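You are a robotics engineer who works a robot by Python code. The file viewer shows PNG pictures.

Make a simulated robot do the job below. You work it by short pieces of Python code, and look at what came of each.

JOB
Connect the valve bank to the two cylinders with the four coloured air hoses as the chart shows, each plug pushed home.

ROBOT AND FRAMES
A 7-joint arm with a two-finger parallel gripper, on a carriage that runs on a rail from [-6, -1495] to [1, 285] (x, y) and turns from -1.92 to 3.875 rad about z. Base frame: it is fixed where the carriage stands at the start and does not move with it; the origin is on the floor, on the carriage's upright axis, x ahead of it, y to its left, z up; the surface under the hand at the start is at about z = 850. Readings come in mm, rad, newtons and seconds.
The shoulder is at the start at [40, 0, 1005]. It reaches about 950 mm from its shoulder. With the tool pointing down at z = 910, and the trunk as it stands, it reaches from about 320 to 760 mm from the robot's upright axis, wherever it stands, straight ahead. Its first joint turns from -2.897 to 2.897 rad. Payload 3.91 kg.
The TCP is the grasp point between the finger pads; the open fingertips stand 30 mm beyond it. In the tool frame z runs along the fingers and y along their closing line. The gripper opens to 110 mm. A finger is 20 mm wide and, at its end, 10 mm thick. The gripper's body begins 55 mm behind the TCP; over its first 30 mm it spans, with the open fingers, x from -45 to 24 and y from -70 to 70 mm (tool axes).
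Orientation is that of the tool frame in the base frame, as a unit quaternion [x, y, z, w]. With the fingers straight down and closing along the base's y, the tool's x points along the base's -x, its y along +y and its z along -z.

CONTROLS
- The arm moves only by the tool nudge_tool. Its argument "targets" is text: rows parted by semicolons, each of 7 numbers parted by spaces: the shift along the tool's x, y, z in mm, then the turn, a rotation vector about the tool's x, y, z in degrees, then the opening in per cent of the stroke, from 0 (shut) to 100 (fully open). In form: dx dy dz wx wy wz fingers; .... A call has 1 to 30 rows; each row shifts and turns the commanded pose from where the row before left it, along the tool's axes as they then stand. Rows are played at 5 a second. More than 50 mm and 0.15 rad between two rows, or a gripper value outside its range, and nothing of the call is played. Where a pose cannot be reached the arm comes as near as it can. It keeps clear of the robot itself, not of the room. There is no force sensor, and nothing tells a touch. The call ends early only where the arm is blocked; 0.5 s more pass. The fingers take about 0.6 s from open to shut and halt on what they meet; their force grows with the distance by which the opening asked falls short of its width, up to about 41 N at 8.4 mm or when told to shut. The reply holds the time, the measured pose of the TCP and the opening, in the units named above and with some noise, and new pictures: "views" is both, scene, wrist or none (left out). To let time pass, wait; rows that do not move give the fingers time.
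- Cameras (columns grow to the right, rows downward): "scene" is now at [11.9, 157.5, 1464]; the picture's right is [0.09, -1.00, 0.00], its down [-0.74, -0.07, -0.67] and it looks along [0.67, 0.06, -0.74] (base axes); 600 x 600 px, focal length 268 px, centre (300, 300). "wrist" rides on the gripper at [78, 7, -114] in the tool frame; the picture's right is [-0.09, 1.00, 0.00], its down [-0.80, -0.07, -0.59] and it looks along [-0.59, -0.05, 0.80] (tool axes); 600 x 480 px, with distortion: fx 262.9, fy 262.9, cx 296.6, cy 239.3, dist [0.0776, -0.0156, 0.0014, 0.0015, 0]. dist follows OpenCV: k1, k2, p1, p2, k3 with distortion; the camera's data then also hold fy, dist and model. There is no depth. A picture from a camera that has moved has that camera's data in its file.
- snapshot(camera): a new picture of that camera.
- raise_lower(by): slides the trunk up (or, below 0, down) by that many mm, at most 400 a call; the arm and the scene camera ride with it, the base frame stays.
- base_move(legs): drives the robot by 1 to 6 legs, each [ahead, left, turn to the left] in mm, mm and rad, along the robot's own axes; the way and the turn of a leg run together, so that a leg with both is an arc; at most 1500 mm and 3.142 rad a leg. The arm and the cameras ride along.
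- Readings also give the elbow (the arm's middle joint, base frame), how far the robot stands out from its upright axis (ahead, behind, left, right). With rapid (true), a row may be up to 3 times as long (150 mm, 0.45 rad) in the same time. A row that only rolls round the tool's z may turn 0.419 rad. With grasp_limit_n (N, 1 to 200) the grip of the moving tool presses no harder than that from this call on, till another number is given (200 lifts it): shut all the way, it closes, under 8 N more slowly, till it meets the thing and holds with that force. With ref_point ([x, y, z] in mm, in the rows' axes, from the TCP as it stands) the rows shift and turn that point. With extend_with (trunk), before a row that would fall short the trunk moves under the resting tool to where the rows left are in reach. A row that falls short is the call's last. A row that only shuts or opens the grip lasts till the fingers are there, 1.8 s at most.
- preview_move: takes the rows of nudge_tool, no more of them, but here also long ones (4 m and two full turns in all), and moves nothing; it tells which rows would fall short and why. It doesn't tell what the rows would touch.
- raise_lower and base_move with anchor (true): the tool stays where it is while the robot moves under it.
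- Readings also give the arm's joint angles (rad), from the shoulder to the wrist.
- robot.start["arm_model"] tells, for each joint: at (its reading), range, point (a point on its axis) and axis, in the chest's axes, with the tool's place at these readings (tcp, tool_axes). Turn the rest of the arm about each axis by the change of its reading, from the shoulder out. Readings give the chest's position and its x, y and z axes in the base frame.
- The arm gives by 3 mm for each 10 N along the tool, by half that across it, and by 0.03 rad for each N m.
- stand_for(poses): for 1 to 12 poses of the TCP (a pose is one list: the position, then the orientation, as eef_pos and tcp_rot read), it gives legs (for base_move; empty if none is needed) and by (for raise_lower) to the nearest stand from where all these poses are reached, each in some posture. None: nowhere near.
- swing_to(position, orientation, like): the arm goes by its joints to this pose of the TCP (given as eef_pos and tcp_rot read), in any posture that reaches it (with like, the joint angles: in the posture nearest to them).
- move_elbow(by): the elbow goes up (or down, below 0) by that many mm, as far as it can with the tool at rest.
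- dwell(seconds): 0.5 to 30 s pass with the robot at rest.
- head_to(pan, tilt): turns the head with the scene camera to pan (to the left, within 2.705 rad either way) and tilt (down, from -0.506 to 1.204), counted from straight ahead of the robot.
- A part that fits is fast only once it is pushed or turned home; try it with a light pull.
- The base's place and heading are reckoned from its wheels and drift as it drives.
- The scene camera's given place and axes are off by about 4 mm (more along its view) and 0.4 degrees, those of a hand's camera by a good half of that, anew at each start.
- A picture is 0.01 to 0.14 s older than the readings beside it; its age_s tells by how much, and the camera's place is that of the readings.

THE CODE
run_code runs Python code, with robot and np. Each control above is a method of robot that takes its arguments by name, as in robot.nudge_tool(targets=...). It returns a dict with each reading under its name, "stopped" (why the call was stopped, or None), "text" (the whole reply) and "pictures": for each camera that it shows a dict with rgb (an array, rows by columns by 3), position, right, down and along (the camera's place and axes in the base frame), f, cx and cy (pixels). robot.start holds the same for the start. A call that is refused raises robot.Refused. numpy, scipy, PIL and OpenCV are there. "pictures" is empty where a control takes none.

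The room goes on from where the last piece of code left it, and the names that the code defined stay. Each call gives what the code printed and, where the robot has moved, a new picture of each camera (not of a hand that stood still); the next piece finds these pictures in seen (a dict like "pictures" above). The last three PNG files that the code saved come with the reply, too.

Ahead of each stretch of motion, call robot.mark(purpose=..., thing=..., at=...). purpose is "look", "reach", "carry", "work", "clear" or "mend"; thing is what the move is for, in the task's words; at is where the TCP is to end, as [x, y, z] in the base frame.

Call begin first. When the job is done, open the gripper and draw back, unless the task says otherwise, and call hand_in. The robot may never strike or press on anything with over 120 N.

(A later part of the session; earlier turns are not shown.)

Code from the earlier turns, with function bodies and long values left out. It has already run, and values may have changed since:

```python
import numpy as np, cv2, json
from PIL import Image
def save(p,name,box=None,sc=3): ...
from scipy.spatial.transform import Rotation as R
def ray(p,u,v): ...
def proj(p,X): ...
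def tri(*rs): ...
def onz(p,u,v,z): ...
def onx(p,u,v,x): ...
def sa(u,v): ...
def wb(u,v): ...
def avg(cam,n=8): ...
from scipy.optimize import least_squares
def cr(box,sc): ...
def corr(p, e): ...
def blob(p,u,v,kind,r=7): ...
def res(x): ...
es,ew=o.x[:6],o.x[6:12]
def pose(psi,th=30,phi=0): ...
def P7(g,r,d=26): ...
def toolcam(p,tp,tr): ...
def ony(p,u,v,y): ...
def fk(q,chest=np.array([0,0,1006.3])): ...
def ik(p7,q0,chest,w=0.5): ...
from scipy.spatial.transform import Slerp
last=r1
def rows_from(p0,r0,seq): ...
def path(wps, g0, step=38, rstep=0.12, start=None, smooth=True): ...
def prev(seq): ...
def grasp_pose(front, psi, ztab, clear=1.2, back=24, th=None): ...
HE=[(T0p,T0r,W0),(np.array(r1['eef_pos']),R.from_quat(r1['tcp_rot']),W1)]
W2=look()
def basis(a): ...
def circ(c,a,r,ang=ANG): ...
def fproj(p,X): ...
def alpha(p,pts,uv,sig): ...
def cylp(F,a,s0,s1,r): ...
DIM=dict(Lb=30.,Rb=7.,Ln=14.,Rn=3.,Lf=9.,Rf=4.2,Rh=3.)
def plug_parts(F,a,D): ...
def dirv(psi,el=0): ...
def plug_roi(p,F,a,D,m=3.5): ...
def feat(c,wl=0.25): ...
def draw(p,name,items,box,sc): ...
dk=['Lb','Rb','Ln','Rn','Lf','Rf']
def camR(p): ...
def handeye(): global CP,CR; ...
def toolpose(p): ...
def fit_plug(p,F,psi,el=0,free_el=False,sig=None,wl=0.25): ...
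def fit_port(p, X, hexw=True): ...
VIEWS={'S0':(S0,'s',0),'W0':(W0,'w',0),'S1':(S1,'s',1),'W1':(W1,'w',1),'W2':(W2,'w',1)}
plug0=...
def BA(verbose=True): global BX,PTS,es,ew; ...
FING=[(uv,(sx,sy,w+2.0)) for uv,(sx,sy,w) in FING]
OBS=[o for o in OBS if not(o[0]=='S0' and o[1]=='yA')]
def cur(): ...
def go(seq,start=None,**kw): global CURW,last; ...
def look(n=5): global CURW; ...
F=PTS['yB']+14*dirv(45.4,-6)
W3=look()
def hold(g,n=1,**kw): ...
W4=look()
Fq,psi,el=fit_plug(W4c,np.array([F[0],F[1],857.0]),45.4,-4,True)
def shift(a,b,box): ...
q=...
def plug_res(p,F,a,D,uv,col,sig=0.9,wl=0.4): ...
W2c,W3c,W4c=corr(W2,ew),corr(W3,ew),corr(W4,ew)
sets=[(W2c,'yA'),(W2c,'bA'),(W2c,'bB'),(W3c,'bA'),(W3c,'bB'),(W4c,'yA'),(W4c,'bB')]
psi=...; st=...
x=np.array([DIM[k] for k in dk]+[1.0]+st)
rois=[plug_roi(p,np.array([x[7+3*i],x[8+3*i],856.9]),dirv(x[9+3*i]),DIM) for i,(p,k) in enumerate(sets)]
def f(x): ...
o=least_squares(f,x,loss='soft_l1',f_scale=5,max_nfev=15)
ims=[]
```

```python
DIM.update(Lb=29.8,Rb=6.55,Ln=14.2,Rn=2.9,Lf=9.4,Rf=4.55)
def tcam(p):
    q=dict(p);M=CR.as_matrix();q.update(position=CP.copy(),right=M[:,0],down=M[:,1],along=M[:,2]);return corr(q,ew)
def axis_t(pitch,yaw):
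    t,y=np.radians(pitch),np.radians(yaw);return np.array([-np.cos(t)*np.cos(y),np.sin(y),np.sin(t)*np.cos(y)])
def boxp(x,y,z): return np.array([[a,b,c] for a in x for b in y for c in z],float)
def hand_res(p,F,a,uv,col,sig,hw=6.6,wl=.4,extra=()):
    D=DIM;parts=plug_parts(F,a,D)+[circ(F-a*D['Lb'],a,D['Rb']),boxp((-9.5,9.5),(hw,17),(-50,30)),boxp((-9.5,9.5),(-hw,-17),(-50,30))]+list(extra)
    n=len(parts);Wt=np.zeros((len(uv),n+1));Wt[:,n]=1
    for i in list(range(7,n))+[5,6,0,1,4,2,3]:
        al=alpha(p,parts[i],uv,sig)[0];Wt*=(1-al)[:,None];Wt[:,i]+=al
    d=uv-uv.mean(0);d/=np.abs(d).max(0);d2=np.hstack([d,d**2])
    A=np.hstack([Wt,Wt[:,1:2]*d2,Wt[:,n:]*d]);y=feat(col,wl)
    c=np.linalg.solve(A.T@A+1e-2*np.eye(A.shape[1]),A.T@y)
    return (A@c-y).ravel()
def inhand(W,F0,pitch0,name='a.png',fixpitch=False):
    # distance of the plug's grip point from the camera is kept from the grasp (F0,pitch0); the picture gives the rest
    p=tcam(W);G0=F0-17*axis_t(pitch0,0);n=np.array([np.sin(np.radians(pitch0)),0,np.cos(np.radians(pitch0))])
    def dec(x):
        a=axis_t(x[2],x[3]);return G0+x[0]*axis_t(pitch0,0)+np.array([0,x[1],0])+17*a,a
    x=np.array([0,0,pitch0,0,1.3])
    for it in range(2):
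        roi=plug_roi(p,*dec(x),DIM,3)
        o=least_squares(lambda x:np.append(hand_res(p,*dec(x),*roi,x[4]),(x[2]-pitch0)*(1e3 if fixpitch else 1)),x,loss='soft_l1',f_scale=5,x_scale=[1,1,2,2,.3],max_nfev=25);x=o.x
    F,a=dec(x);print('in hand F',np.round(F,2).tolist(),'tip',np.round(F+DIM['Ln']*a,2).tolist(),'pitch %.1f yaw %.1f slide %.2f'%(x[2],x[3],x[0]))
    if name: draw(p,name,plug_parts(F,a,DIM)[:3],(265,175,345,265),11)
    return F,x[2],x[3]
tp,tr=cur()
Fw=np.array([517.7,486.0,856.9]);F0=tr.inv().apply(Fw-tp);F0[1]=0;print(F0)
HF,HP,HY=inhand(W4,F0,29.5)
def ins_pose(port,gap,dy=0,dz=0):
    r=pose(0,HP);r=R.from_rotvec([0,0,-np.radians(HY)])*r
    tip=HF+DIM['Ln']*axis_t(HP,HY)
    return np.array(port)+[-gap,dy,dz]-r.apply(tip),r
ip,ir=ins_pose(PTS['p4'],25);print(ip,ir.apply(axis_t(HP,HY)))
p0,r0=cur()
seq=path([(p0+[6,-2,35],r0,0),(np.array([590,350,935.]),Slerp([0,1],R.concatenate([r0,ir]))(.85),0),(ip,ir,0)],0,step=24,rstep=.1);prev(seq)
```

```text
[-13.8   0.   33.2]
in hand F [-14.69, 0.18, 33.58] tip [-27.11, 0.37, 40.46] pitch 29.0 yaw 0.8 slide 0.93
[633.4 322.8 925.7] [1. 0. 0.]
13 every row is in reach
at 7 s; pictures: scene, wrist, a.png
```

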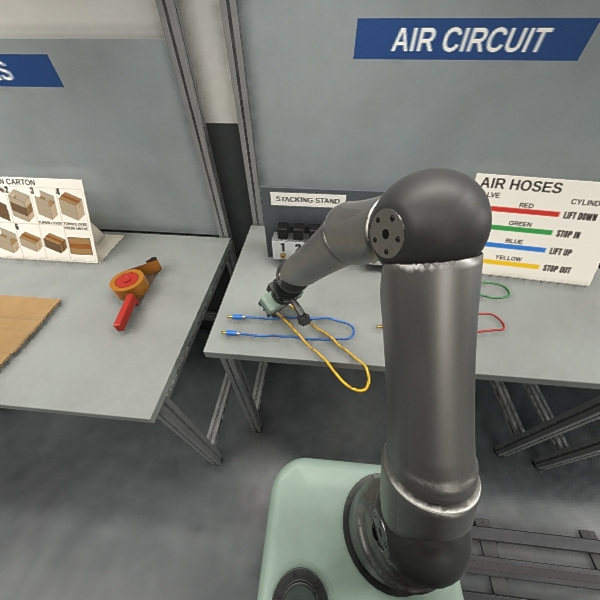

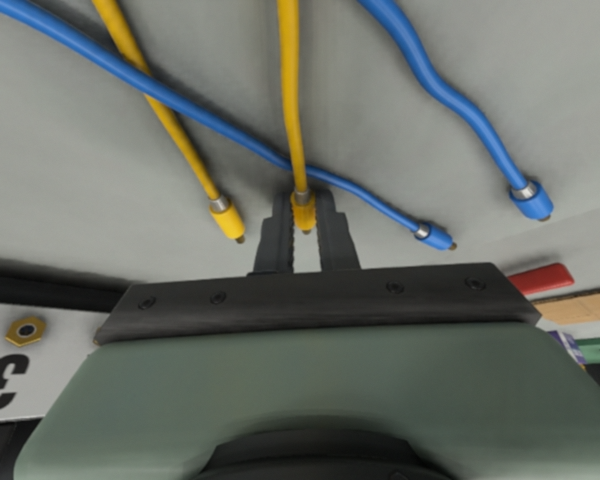

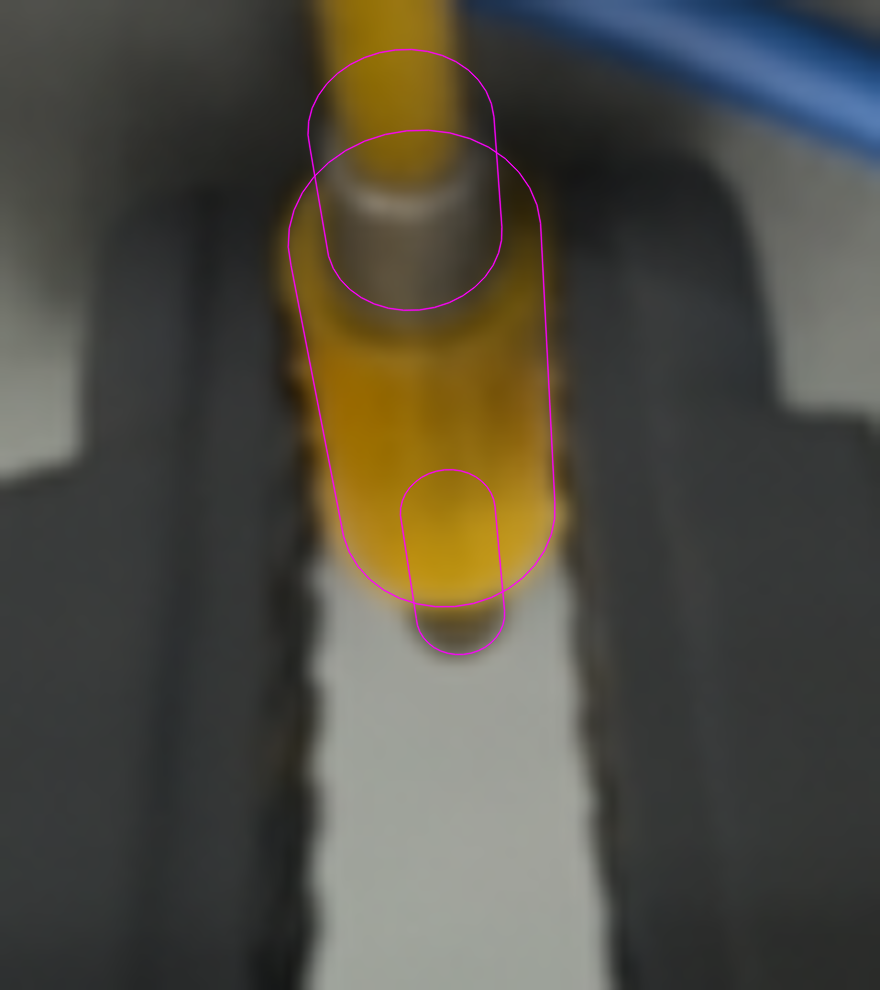

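```python
robot.mark(purpose="carry",thing="yellow hose plug to valve port 4",at=ip.tolist())
go(seq)
W5=look()
HF5,HP5,HY5=inhand(W5,HF,HP)
W5c=corr(W5,ew)
draw(W5c,'b.png',[PTS[k][None] for k in('p1','p2','p3','p4','LU')],(130,170,470,290),4);
```

```text
t 9.6 stopped None pos [634.4 323.2 925.2] err [0.95, 0.35, -0.56] rot err [0.1, 0.04, -0.19] w 12.9 q [-0.436, 0.522, -0.246, 1.796, -0.028, 0.347, 0.298] elbow [243.8, 283.8, 1316.2] chest z 1006.0
in hand F [-14.51, -0.14, 34.41] tip [-26.58, -0.12, 41.89] pitch 31.8 yaw 0.1 slide 0.26
at 10 s; pictures: scene, wrist, a.png, b.png
```

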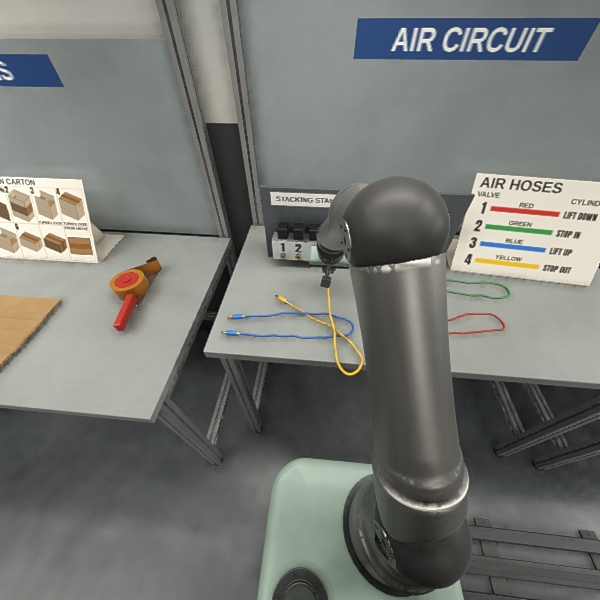

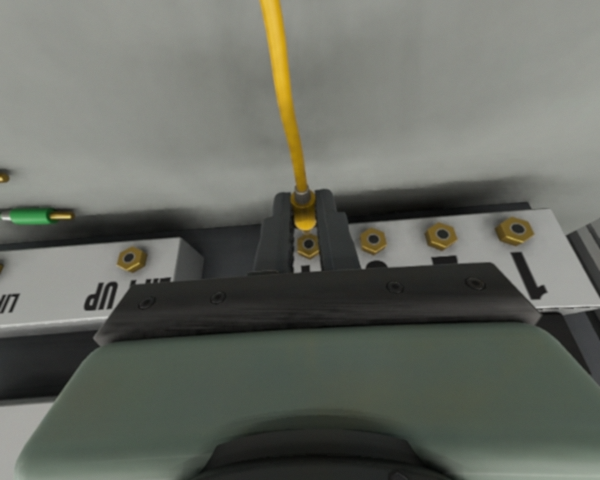

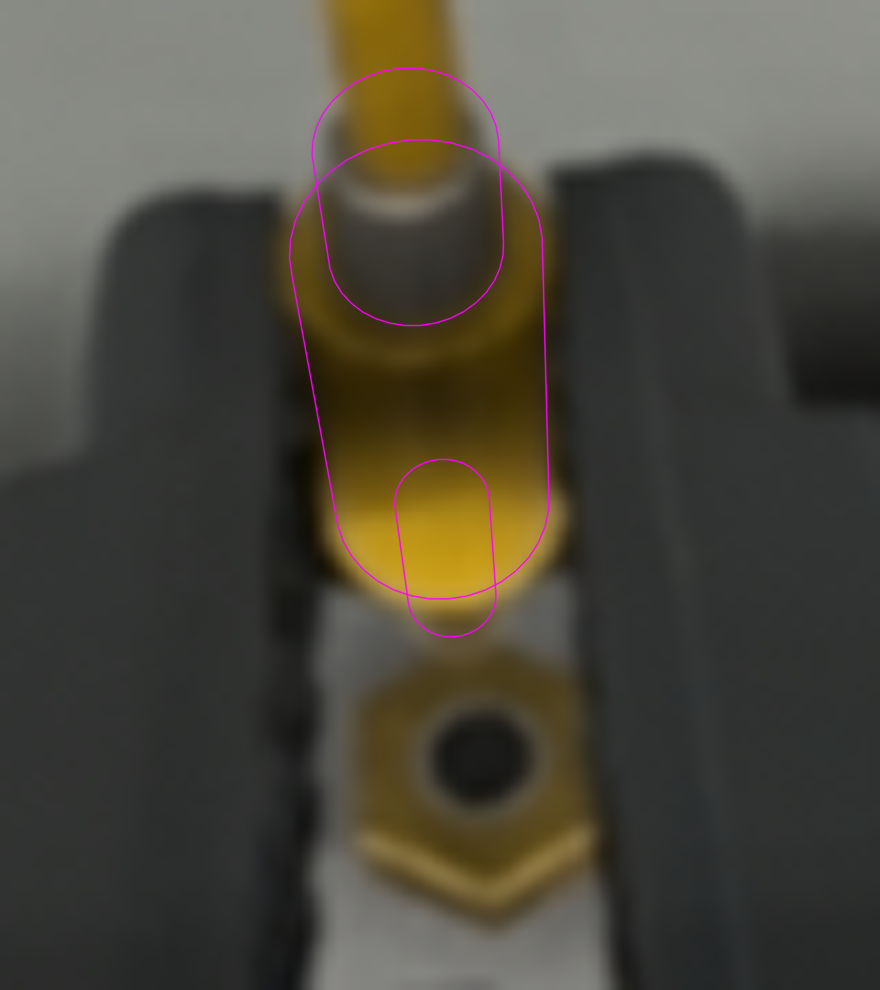

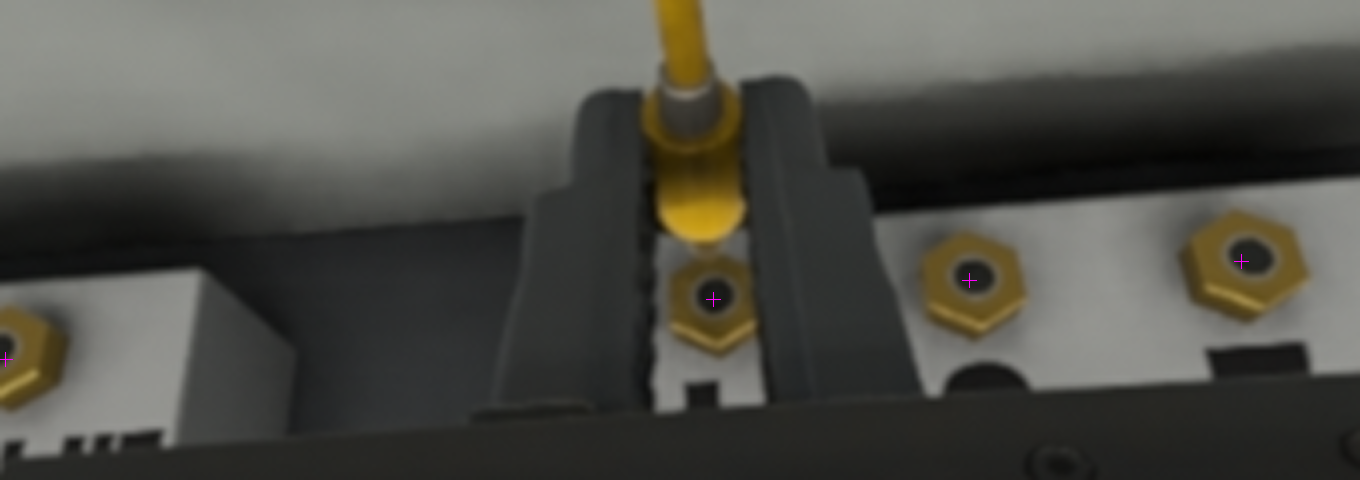

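```python
import inspect
def BA(verbose=False):
    global es,ew,PTS,BX,CAMS
    keys=sorted(set(o[1] for o in OBS));vn=list(VIEWS)
    Wn=dict(W2);M=CR.as_matrix();Wn.update(position=CP,right=M[:,0],down=M[:,1],along=M[:,2])
    RM={v:camR(VIEWS[v][0]).as_matrix() for v in vn}
    def cams(x):
        C={};Re={'s':R.from_rotvec(np.radians(x[3:6])).as_matrix(),'w':R.from_rotvec(np.radians(x[9:12])).as_matrix()}
        E=x[18:n0].reshape(-1,6);Rv=R.from_rotvec(np.radians(E[:,3:])).as_matrix();Rz=R.from_rotvec([0,0,np.radians(x[14])]).as_matrix()
        for i,v in enumerate(vn):
            p,kind,st=VIEWS[v];pos=p['position']+RM[v]@(x[:3] if kind=='s' else x[6:9])+E[i,:3];M=Rv[i]@RM[v]@Re[kind]
            if st==0: pos=Rz@pos+[x[12],x[13],0];M=Rz@M
            C[v]=dict(p,position=pos,right=M[:,0],down=M[:,1],along=M[:,2])
        return C
    n0=18+6*len(vn)
    def f(x):
        C=cams(x);D=dict(zip(keys,x[n0:].reshape(-1,3)))
        r=[x[:6]/[3,3,5,.4,.4,.4],x[6:12]/[2.5,2.5,3,.25,.25,.25],x[12:15]/[1.5,3,.2],x[15:18]/[.5,.7,.3],(x[18:n0].reshape(-1,6)/[.55,.55,.55,.07,.07,.07]).ravel()]
        r+=[(fproj(C[v],D[k])[0]-uv)/sg for v,k,uv,sg in OBS]
        Wt=corr(Wn,x[6:12])
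        r+=[(fproj(Wt,np.array([sx*(9.5+x[15]),sy*(w/2+x[17]),30+x[16]]))[0]-np.array(uv))/.4 for uv,(sx,sy,w) in FING]
        zs=np.array([D[k][2] for k in('bA','bB','rA','rB','gA','gB','yA')]);r.append((zs-zs.mean())/.2)
        r.append([(D[k][2]-D['p1'][2])/.05 for k in('p2','p3','p4')]+[(D['LU'][2]-D['LD'][2])/.05])
        r.append(((D['p1']-2*D['p2']+D['p3'])/.05));r.append((D['p2']-2*D['p3']+D['p4'])/.05)
        if 'SO' in D and 'SI' in D: r.append([(D['SO'][2]-D['SI'][2])/.05])
        return np.concatenate(r)
    x0=np.concatenate([BX[:18],np.zeros(n0-18)]+[PTS[k] for k in keys])
    o=least_squares(f,x0,loss='soft_l1',f_scale=2,max_nfev=12);x=o.x;es,ew=x[:6],x[6:12];PTS=dict(PTS,**dict(zip(keys,x[n0:].reshape(-1,3))));BX=x
    sd=np.sqrt(np.diag(np.linalg.inv(o.jac.T@o.jac)))
    print('cost',round(o.cost,1),'n',len(o.fun)-len(x),'ew',np.round(ew,2).tolist(),np.round(sd[6:12],2).tolist())
    CAMS=C=cams(x);print('last view corr',np.round(x[n0-6:n0],2).tolist())
    for i,k in enumerate(keys):
        if verbose or k[0] in 'pLS' or k=='yA': print(k,np.round(PTS[k],2).tolist(),np.round(sd[n0+3*i:n0+3*i+3],2).tolist(),[(v,np.round(fproj(C[v],PTS[k])[0]-uv,1).tolist()) for v,kk,uv,_ in OBS if kk==k and np.abs(fproj(C[v],PTS[k])[0]-uv).max()>.5])
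def dark(p,uv,r=4):
    g=cv2.GaussianBlur(p['rgb'].mean(2).astype(np.float32),(0,0),1.5);u,v=np.round(uv).astype(int);sub=g[v-r:v+r+1,u-r:u+r+1];j,i=np.unravel_index(sub.argmin(),sub.shape);return (u-r+i,v-r+j)
def add_ports(name,W,ks):
    VIEWS[name]=(W,'w',1);Wc=corr(W,ew)
    for k in ks:
        uv=dark(Wc,fproj(Wc,PTS[k])[0]);q=fit_port(Wc,onx(Wc,*uv,PTS[k][0]),False);print(k,q,np.round(q-fproj(Wc,PTS[k])[0],2).tolist());OBS.append((name,k,q,.15))
add_ports('W5',W5,['p1','p2','p3','p4','LU'])
W5c=corr(W5,ew)
Fk,psi,_=fit_plug(W5c,PTS['gA']+14*dirv(82),82,wl=.4);print(Fk,psi);OBS.append(('W5','gA',fproj(W5c,Fk-14*dirv(psi))[0],.4))
handeye();BA()
def offset(name,k):
    # port relative to the plug tip, in base axes, from the adjusted camera of that view
    C=CAMS[name];T=tcam(C);Rw=camR(C)*camR(T).inv();tip=C['position']+Rw.apply(HF+DIM['Ln']*axis_t(HP,HY)-T['position'])
    uv=[o[2] for o in OBS if o[0]==name and o[1]==k]
    X=onx(C,*uv[0],PTS[k][0]) if uv else PTS[k]
    return X-tip,Rw.apply(axis_t(HP,HY))
HF,HP,HY=inhand(W4,HF,29.5,None);HY=0.3;HF[1]=0.1
print(offset('W5','p4'))
```

```text
p1 [517.4 228.3] [4.01, -1.24]
p2 [442.3 233.7] [2.43, -1.1]
p3 [373.1 238.6] [1.21, -1.06]
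p4 [308.2 243.4] [0.37, -1.02]
LU [128.4 257.3] [-2.37, -2.03]
[700.   99.  857.2] 84.55546866944118
cost 49.2 n 119 ew [-4.23, -0.09, -1.68, 0.28, -0.02, 0.01] [0.31, 0.53, 0.72, 0.1, 0.1, 0.08]
last view corr [1.4, 0.02, -0.04, -0.1, -0.07, -0.06]
LD [701.49, 58.25, 904.46] [1.28, 0.95, 0.92] []
LU [699.51, 177.11, 904.46] [1.24, 0.89, 0.92] []
p1 [702.32, 474.11, 903.52] [0.89, 0.59, 0.81] []
p2 [702.16, 423.6, 903.52] [0.87, 0.54, 0.81] []
p3 [702.0, 373.1, 903.52] [0.88, 0.51, 0.81] []
p4 [701.84, 322.61, 903.51] [0.92, 0.52, 0.82] []
yA [545.82, 445.2, 857.23] [0.72, 0.49, 0.88] []
in hand F [-14.69, 0.23, 33.49] tip [-27.08, 0.39, 40.43] pitch 29.2 yaw 0.7 slide -0.04
(array([22.8,  0.3,  0.3]), array([ 1., -0., -0.]))
at 10 s; pictures: none, as the robot has not moved
```

```python
def rel(d,g=0,step=12,n=None):
    p,r=cur();d=np.array(d,float);n=n or max(1,int(np.ceil(np.linalg.norm(d)/step)))
    return [(p+d*(i+1)/n,r,g) for i in range(n)]
off,_=offset('W5','p4')
robot.mark(purpose="work",thing="yellow hose plug into valve port 4",at=(cur()[0]+off+[14,0,0]).tolist())
go(rel(off-[4.5,0,0],step=7))
W6=look()
add_ports('W6',W6,['p1','p2','p3','LU']);BA()
print(offset('W6','p4'))
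T=tcam(W6);draw(T,'a.png',plug_parts(HF,axis_t(HP,HY),DIM)[:3],(265,175,345,265),11)
draw(CAMS['W6'],'b.png',[circ(PTS['p4'],np.array([1.,0,0]),3.7)],(265,175,345,265),11);
```

```text
t 10.6 stopped None pos [653.3 323.6 925.6] err [0.72, 0.12, 0.11] rot err [-0.09, -0.13, -0.04] w 12.9 q [-0.414, 0.557, -0.23, 1.731, -0.019, 0.375, 0.284] elbow [255.9, 285.2, 1305.6] chest z 1006.0
p1 [533.  216.1] [-0.97, 0.18]
p2 [450.7 222.4] [-0.8, 0.15]
p3 [375.4 228.3] [-0.81, 0.15]
LU [110.9 248.8] [0.07, 0.03]
cost 36.6 n 127 ew [-4.17, -0.38, -1.74, 0.27, -0.06, 0.02] [0.28, 0.53, 0.67, 0.1, 0.09, 0.06]
last view corr [-0.16, 0.29, -0.06, 0.03, 0.01, -0.01]
LD [701.07, 57.98, 904.18] [1.11, 0.86, 0.81] []
LU [698.94, 177.54, 904.18] [1.02, 0.77, 0.81] []
p1 [701.61, 473.37, 903.62] [0.8, 0.52, 0.75] []
p2 [701.36, 423.02, 903.62] [0.78, 0.46, 0.75] []
p3 [701.1, 372.68, 903.62] [0.79, 0.42, 0.75] []
p4 [700.85, 322.35, 903.62] [0.83, 0.42, 0.75] []
yA [545.44, 445.01, 857.03] [0.68, 0.45, 0.82] []
(array([ 4.4, -0.9,  0.2]), array([ 1., -0., -0.]))
at 11 s; pictures: scene, wrist, a.png, b.png
```

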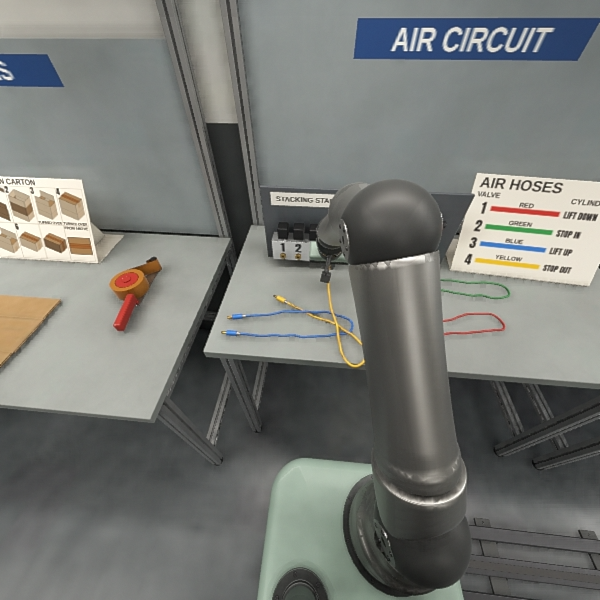

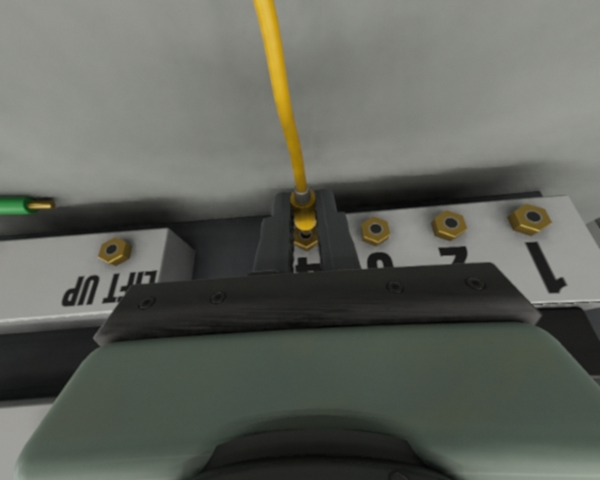

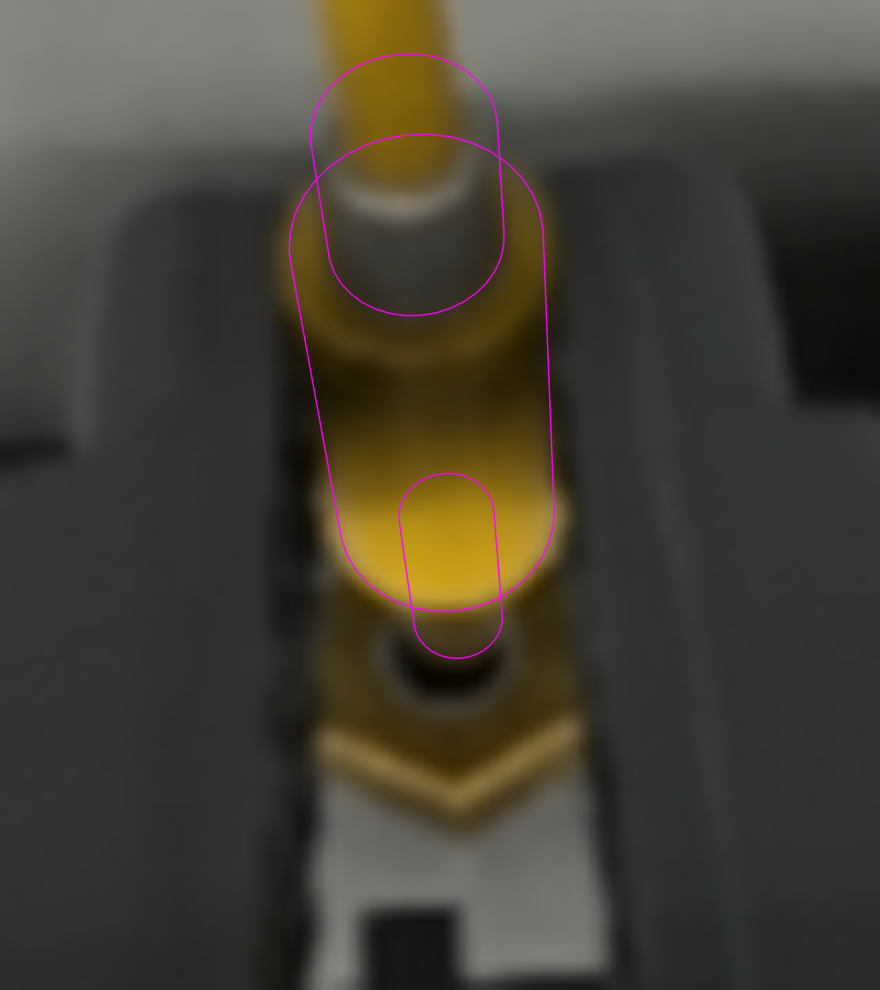

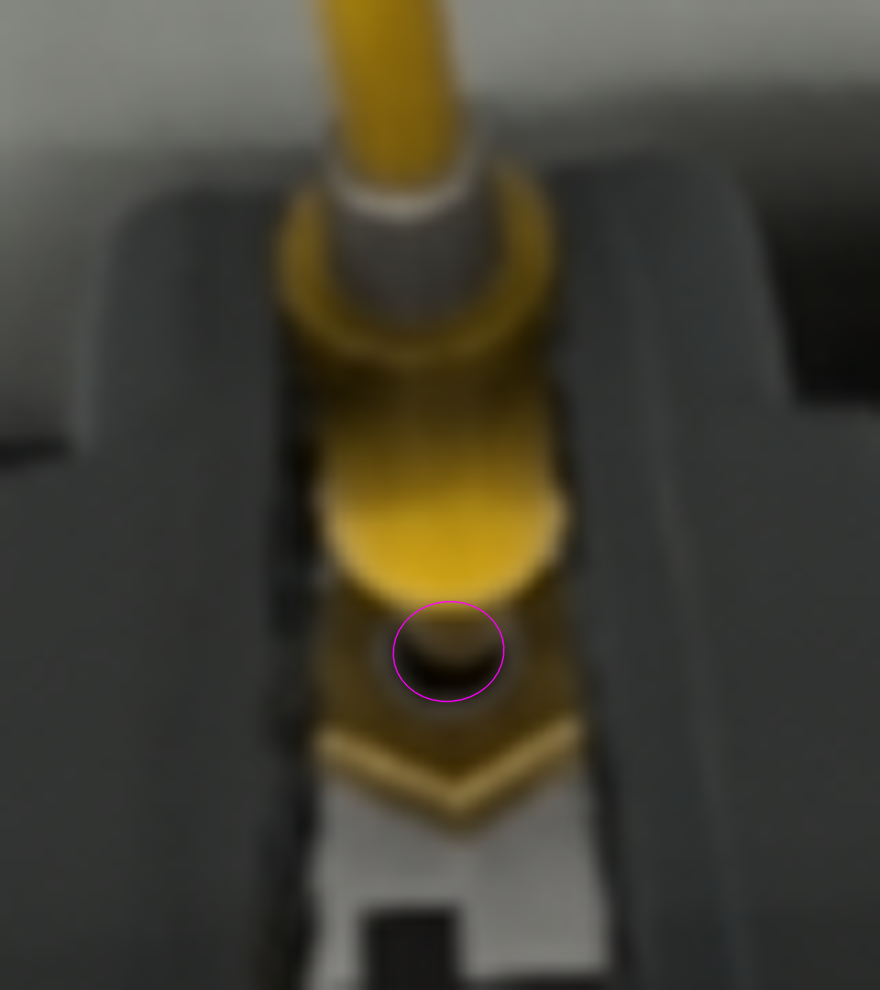

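```python
def localize(W,ks,show=False):
    Wc=corr(W,ew);obs={}
    for k in ks:
        uv=dark(Wc,fproj(Wc,PTS[k])[0],6);obs[k]=fit_port(Wc,onx(Wc,*uv,PTS[k][0]),False)
    RM=camR(Wc).as_matrix()
    def cam(x):
        M=R.from_rotvec(np.radians(x[3:])).as_matrix()@RM;return dict(Wc,position=Wc['position']+x[:3],right=M[:,0],down=M[:,1],along=M[:,2])
    f=lambda x:np.concatenate([x/[.8,.8,.8,.08,.08,.08]]+[(fproj(cam(x),PTS[k])[0]-obs[k])/.15 for k in ks])
    o=least_squares(f,np.zeros(6),loss='soft_l1',f_scale=2);print('loc corr',np.round(o.x,2).tolist(),'res px',np.round(o.fun[6:]*.15,1).tolist())
    return cam(o.x)
def tipoff(C,k):
    T=tcam(C);Rw=camR(C)*camR(T).inv();tip=C['position']+Rw.apply(HF+DIM['Ln']*axis_t(HP,HY)-T['position'])
    return PTS[k]-tip
def closeup(W,name='a.png',others=()):
    ims=[draw(tcam(w),None,plug_parts(HF,axis_t(HP,HY),DIM)[:3],(270,175,340,265),9) for w in list(others)+[W]]
    Image.fromarray(np.hstack(ims)).save(name)
p,r=cur()
seq=[(p+[2,-.8,.1],r,0)]+[(p+[x,-.8,.1],r,0) for x in (5,9,13,17,20.5)]
go(seq)
W7=look();C=localize(W7,['p1','p2','p3','LU']);print(tipoff(C,'p4'));closeup(W7,others=[W6])
```

```text
t 12.1 stopped None pos [669.8 322.6 927.4] err [-3.95, -0.16, 1.62] rot err [-0.08, 0.04, -0.03] w 12.9 q [-0.393, 0.592, -0.22, 1.663, -0.014, 0.407, 0.272] elbow [266.5, 282.2, 1302.3] chest z 1005.4
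loc corr [0.14, 0.56, -0.27, 0.01, 0.0, -0.08] res px [-0.1, -0.0, 0.0, 0.0, 0.1, 0.0, -0.0, -0.0]
[-12.4   0.1  -1.3]
at 12 s; pictures: scene, wrist, a.png
```

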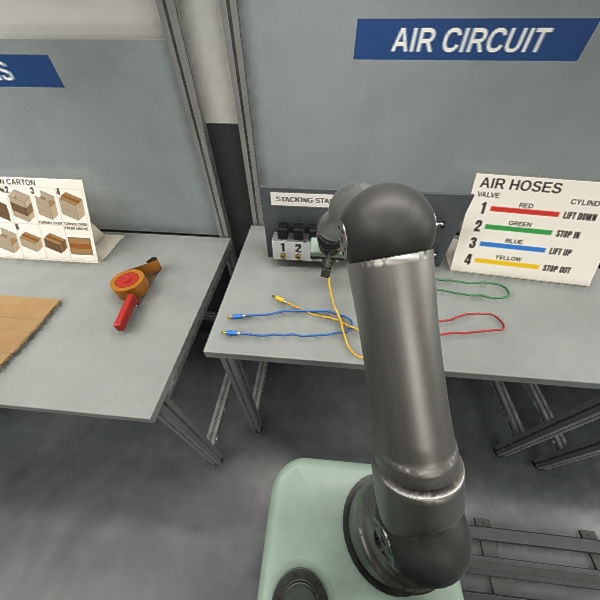

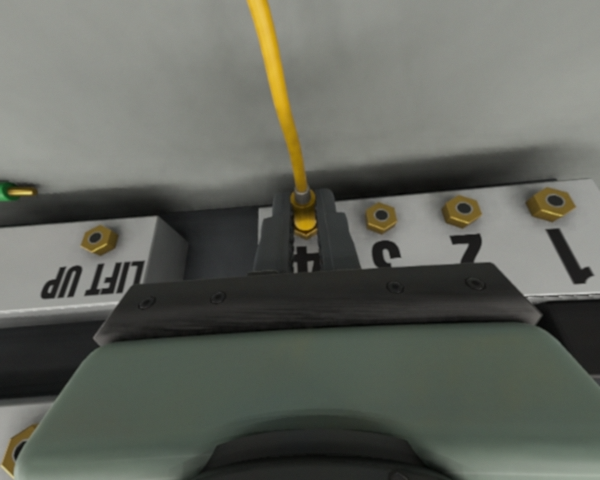

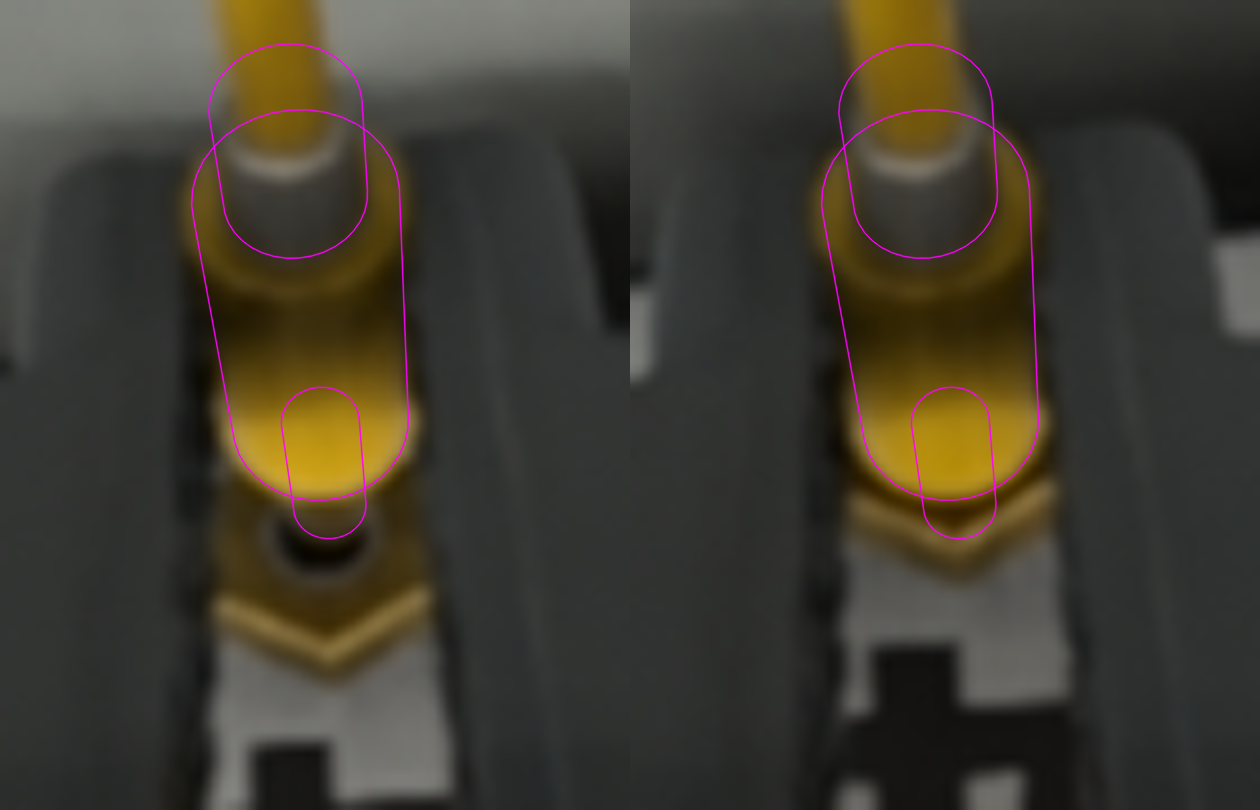

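```python
go(rel([3,0,-1.0],step=2))
W8=look();C=localize(W8,['p1','p2','p3','LU']);print(tipoff(C,'p4'));closeup(W8,others=[W7])
```

```text
t 12.8 stopped None pos [670.1 321.5 926.9] err [-2.7, -1.14, 0.51] rot err [-0.03, 0.28, -0.0] w 12.9 q [-0.389, 0.597, -0.216, 1.655, -0.012, 0.414, 0.269] elbow [268.3, 284.2, 1300.1] chest z 1004.4
loc corr [0.99, 1.57, 0.29, 0.01, -0.02, -0.03] res px [-0.1, -0.0, 0.0, 0.0, 0.1, 0.1, -0.0, -0.0]
[-13.5   0.1  -1.2]
at 13 s; pictures: scene, wrist, a.png
```

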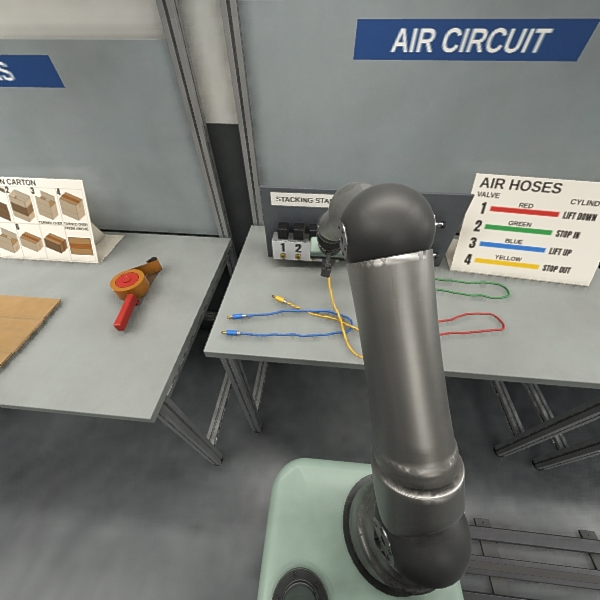

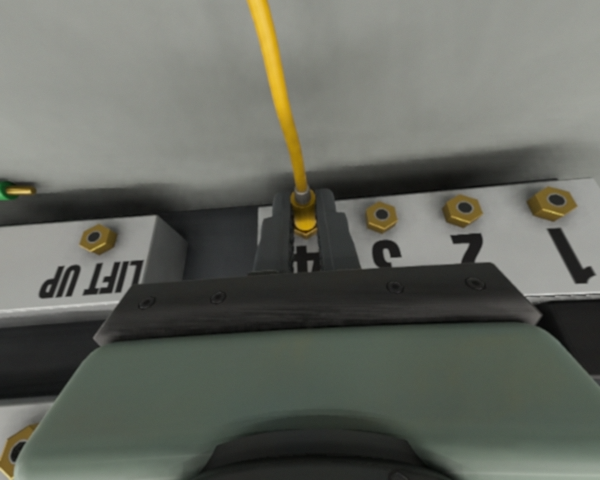

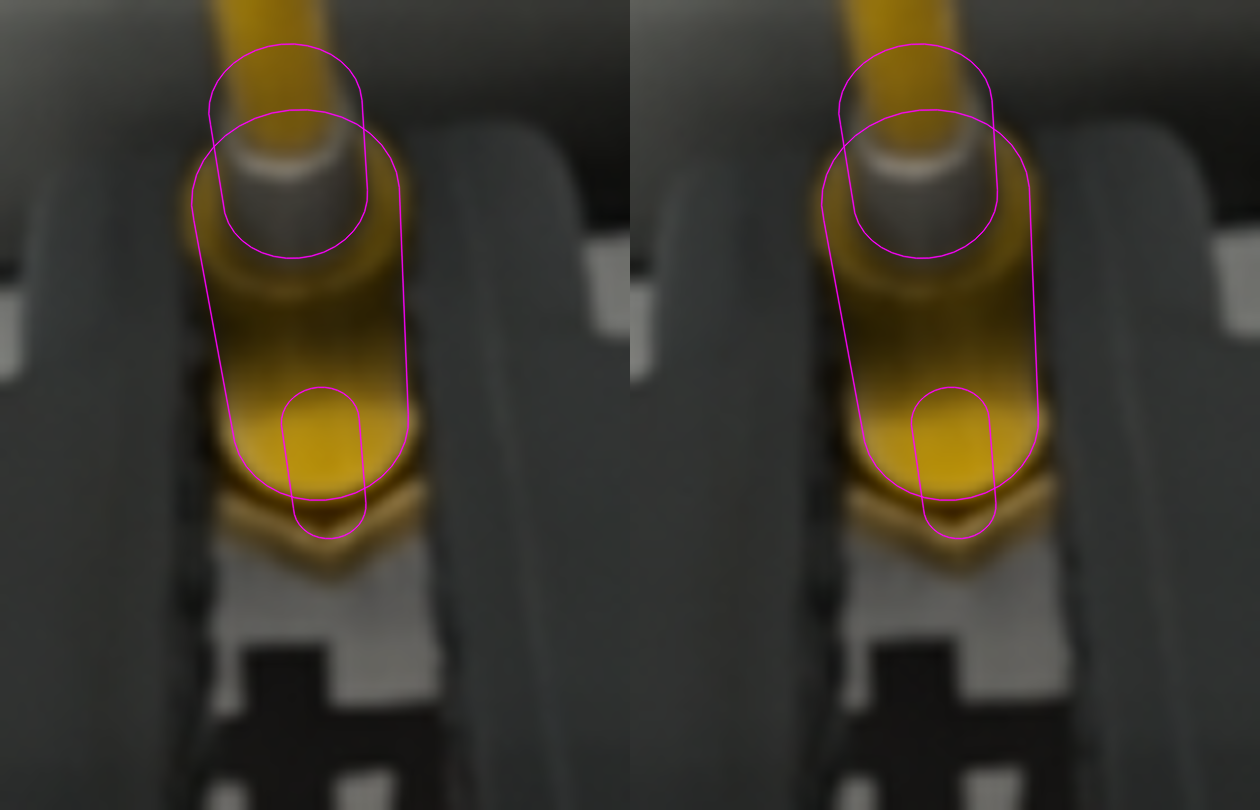

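```python
go(rel([2.5,0,-0.7],step=3))
W9=look();C=localize(W9,['p1','p2','p3','LU']);print(tipoff(C,'p4'));closeup(W9,others=[W8])
print(shift(W8,W9,(290,185,320,205)),shift(W7,W8,(290,185,320,205)),shift(W6,W7,(290,185,320,205)))
print(last['text'])
```

```text
t 13.3 stopped None pos [671.3 322.2 927.4] err [-1.33, 0.75, 1.27] rot err [-0.04, 0.21, -0.01] w 12.9 q [-0.387, 0.6, -0.215, 1.649, -0.012, 0.422, 0.267] elbow [268.6, 283.4, 1299.5] chest z 1004.3
loc corr [-0.03, 0.84, -0.09, 0.0, 0.0, -0.01] res px [-0.0, -0.0, -0.0, 0.0, 0.1, 0.1, -0.0, -0.0]
[-13.5   0.   -1.2]
[0.03999999910593033, 0.019999999552965164] [0.029999999329447746, 0.05999999865889549] [0.20000000298023224, 0.33000001311302185]
t: 13.3
eef_pos: [669.9, 324.4, 927.5]
tcp_rot: [0.008, 0.969, -0.004, 0.246]
gripper_width: 12.9
joint angles: [-0.387, 0.6, -0.215, 1.649, -0.012, 0.422, 0.267]
elbow: [268.6, 283.4, 1299.5]
joints allow a turn about the tool's z of: [3.491, -4.014]
trunk travel left (down, up): [-450.0, 140.0]
robot x, y, heading: [2.2, 195.9, 0.004]
stands out: [693.0, 209.0, 298.0, 1904.0]
chest position: [-1.1, 198.3, 1004.3]
chest axes: [[1.0, 0.0031, 0.0022], [-0.0031, 1.0, 0.0003], [-0.0022, -0.0003, 1.0]]
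head pan, tilt: [0.094, 0.836]
at 13 s; pictures: scene, wrist, a.png
```

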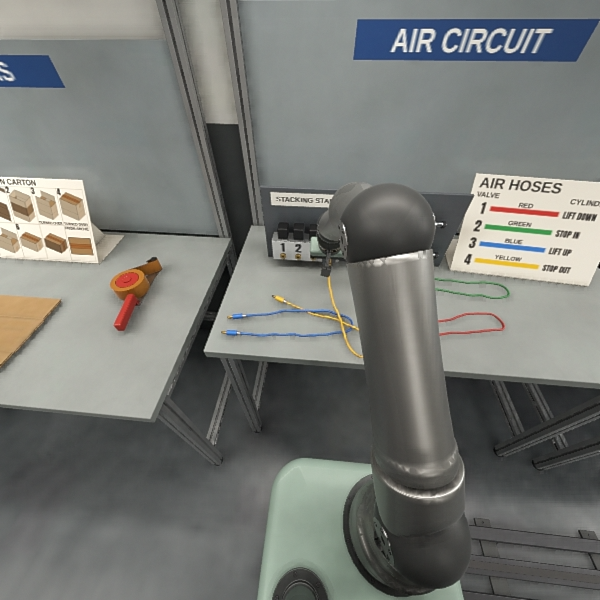

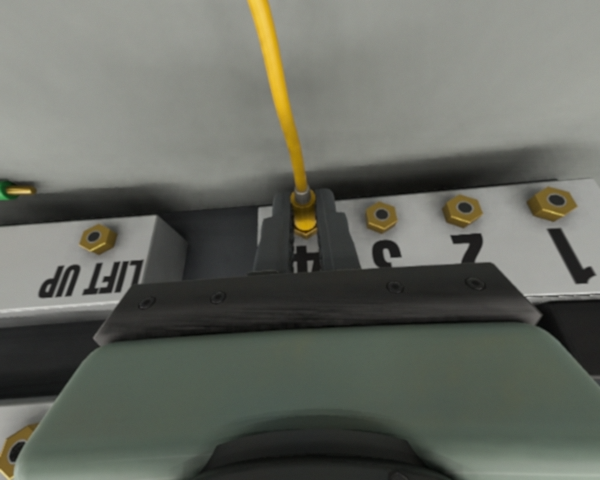

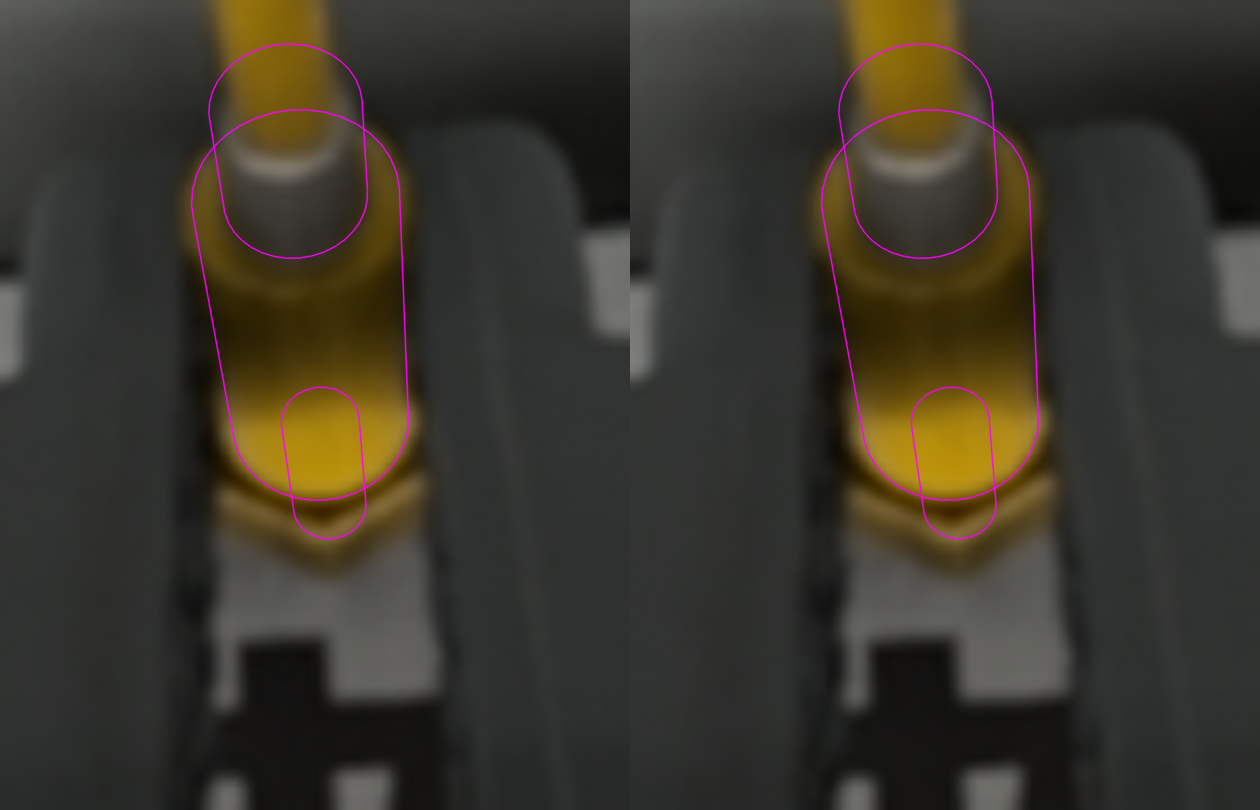

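```python
robot.mark(purpose="work",thing="light pull on yellow plug in port 4",at=cur()[0].tolist())
go(rel([-11.2,0,2.8],step=6))
W10=look();C=localize(W10,['p1','p2','p3','LU']);print(tipoff(C,'p4'));closeup(W10,others=[W9])
print(shift(W9,W10,(290,185,320,205)));print(last['chest position'],last['chest axes'])
```

```text
t 14.0 stopped None pos [671.5 321.3 926.5] err [11.37, -0.91, -3.7] rot err [0.05, -0.79, 0.02] w 12.9 q [-0.391, 0.588, -0.218, 1.67, -0.014, 0.396, 0.271] elbow [268.4, 281.9, 1299.2] chest z 1004.4
loc corr [-0.57, 1.55, 0.35, 0.09, -0.0, 0.01] res px [0.0, 0.0, -0.0, -0.0, 0.0, 0.0, -0.0, -0.0]
[-13.5  -0.   -1.3]
[-0.019999999552965164, -0.05000000074505806]
[0.4, 198.8, 1004.4] [[1.0, 0.0029, -0.0005], [-0.0029, 1.0, 0.0], [0.0005, 0.0, 1.0]]
at 14 s; pictures: scene, wrist, a.png
```

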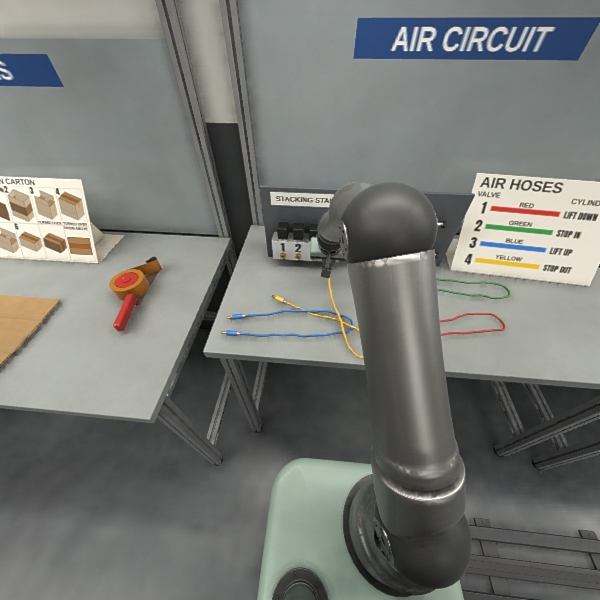

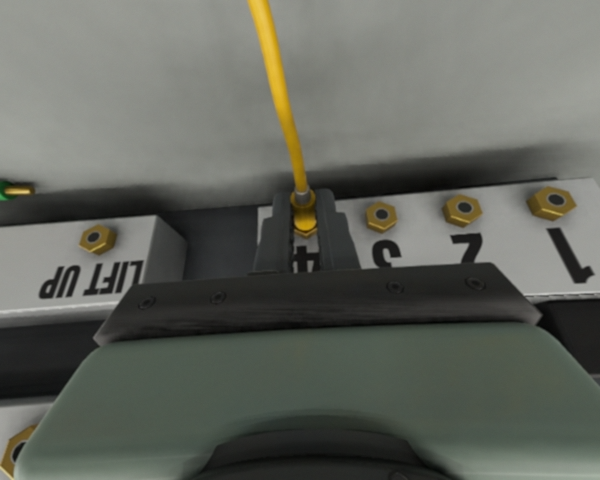

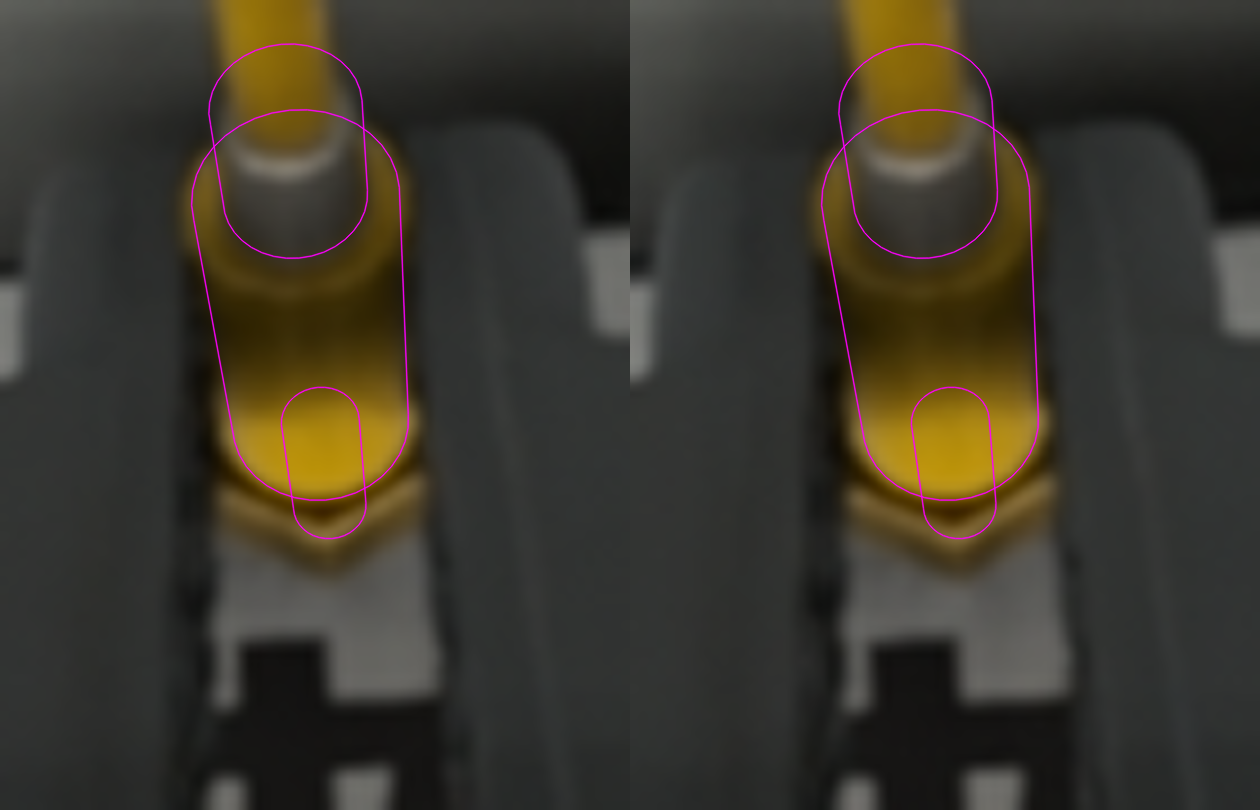

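```python
S3=avg('scene',5);S3c=corr(S3,es)
save(S3,'a.png',(205,240,385,380),8)
def sfit(Sc,u,v,psi):
    Cn=onz(Sc,u,v,856.9);F,psi,_=fit_plug(Sc,Cn+15*dirv(psi),psi,wl=.3);return F,psi
for k,(u,v,psi) in {'bA':(236,316,94),'bB':(230,333,90),'yA':(280,299,55)}.items(): print(k,sfit(S3c,u,v,psi))
```

```text
bA (array([473.8, 591.8, 856.9]), np.float64(101.27456361297885))
bB (array([418.3, 593.6, 856.9]), np.float64(90.46723493768678))
yA (array([557.7, 475.7, 856.9]), np.float64(63.840829918216706))
at 14 s; pictures: a.png
```

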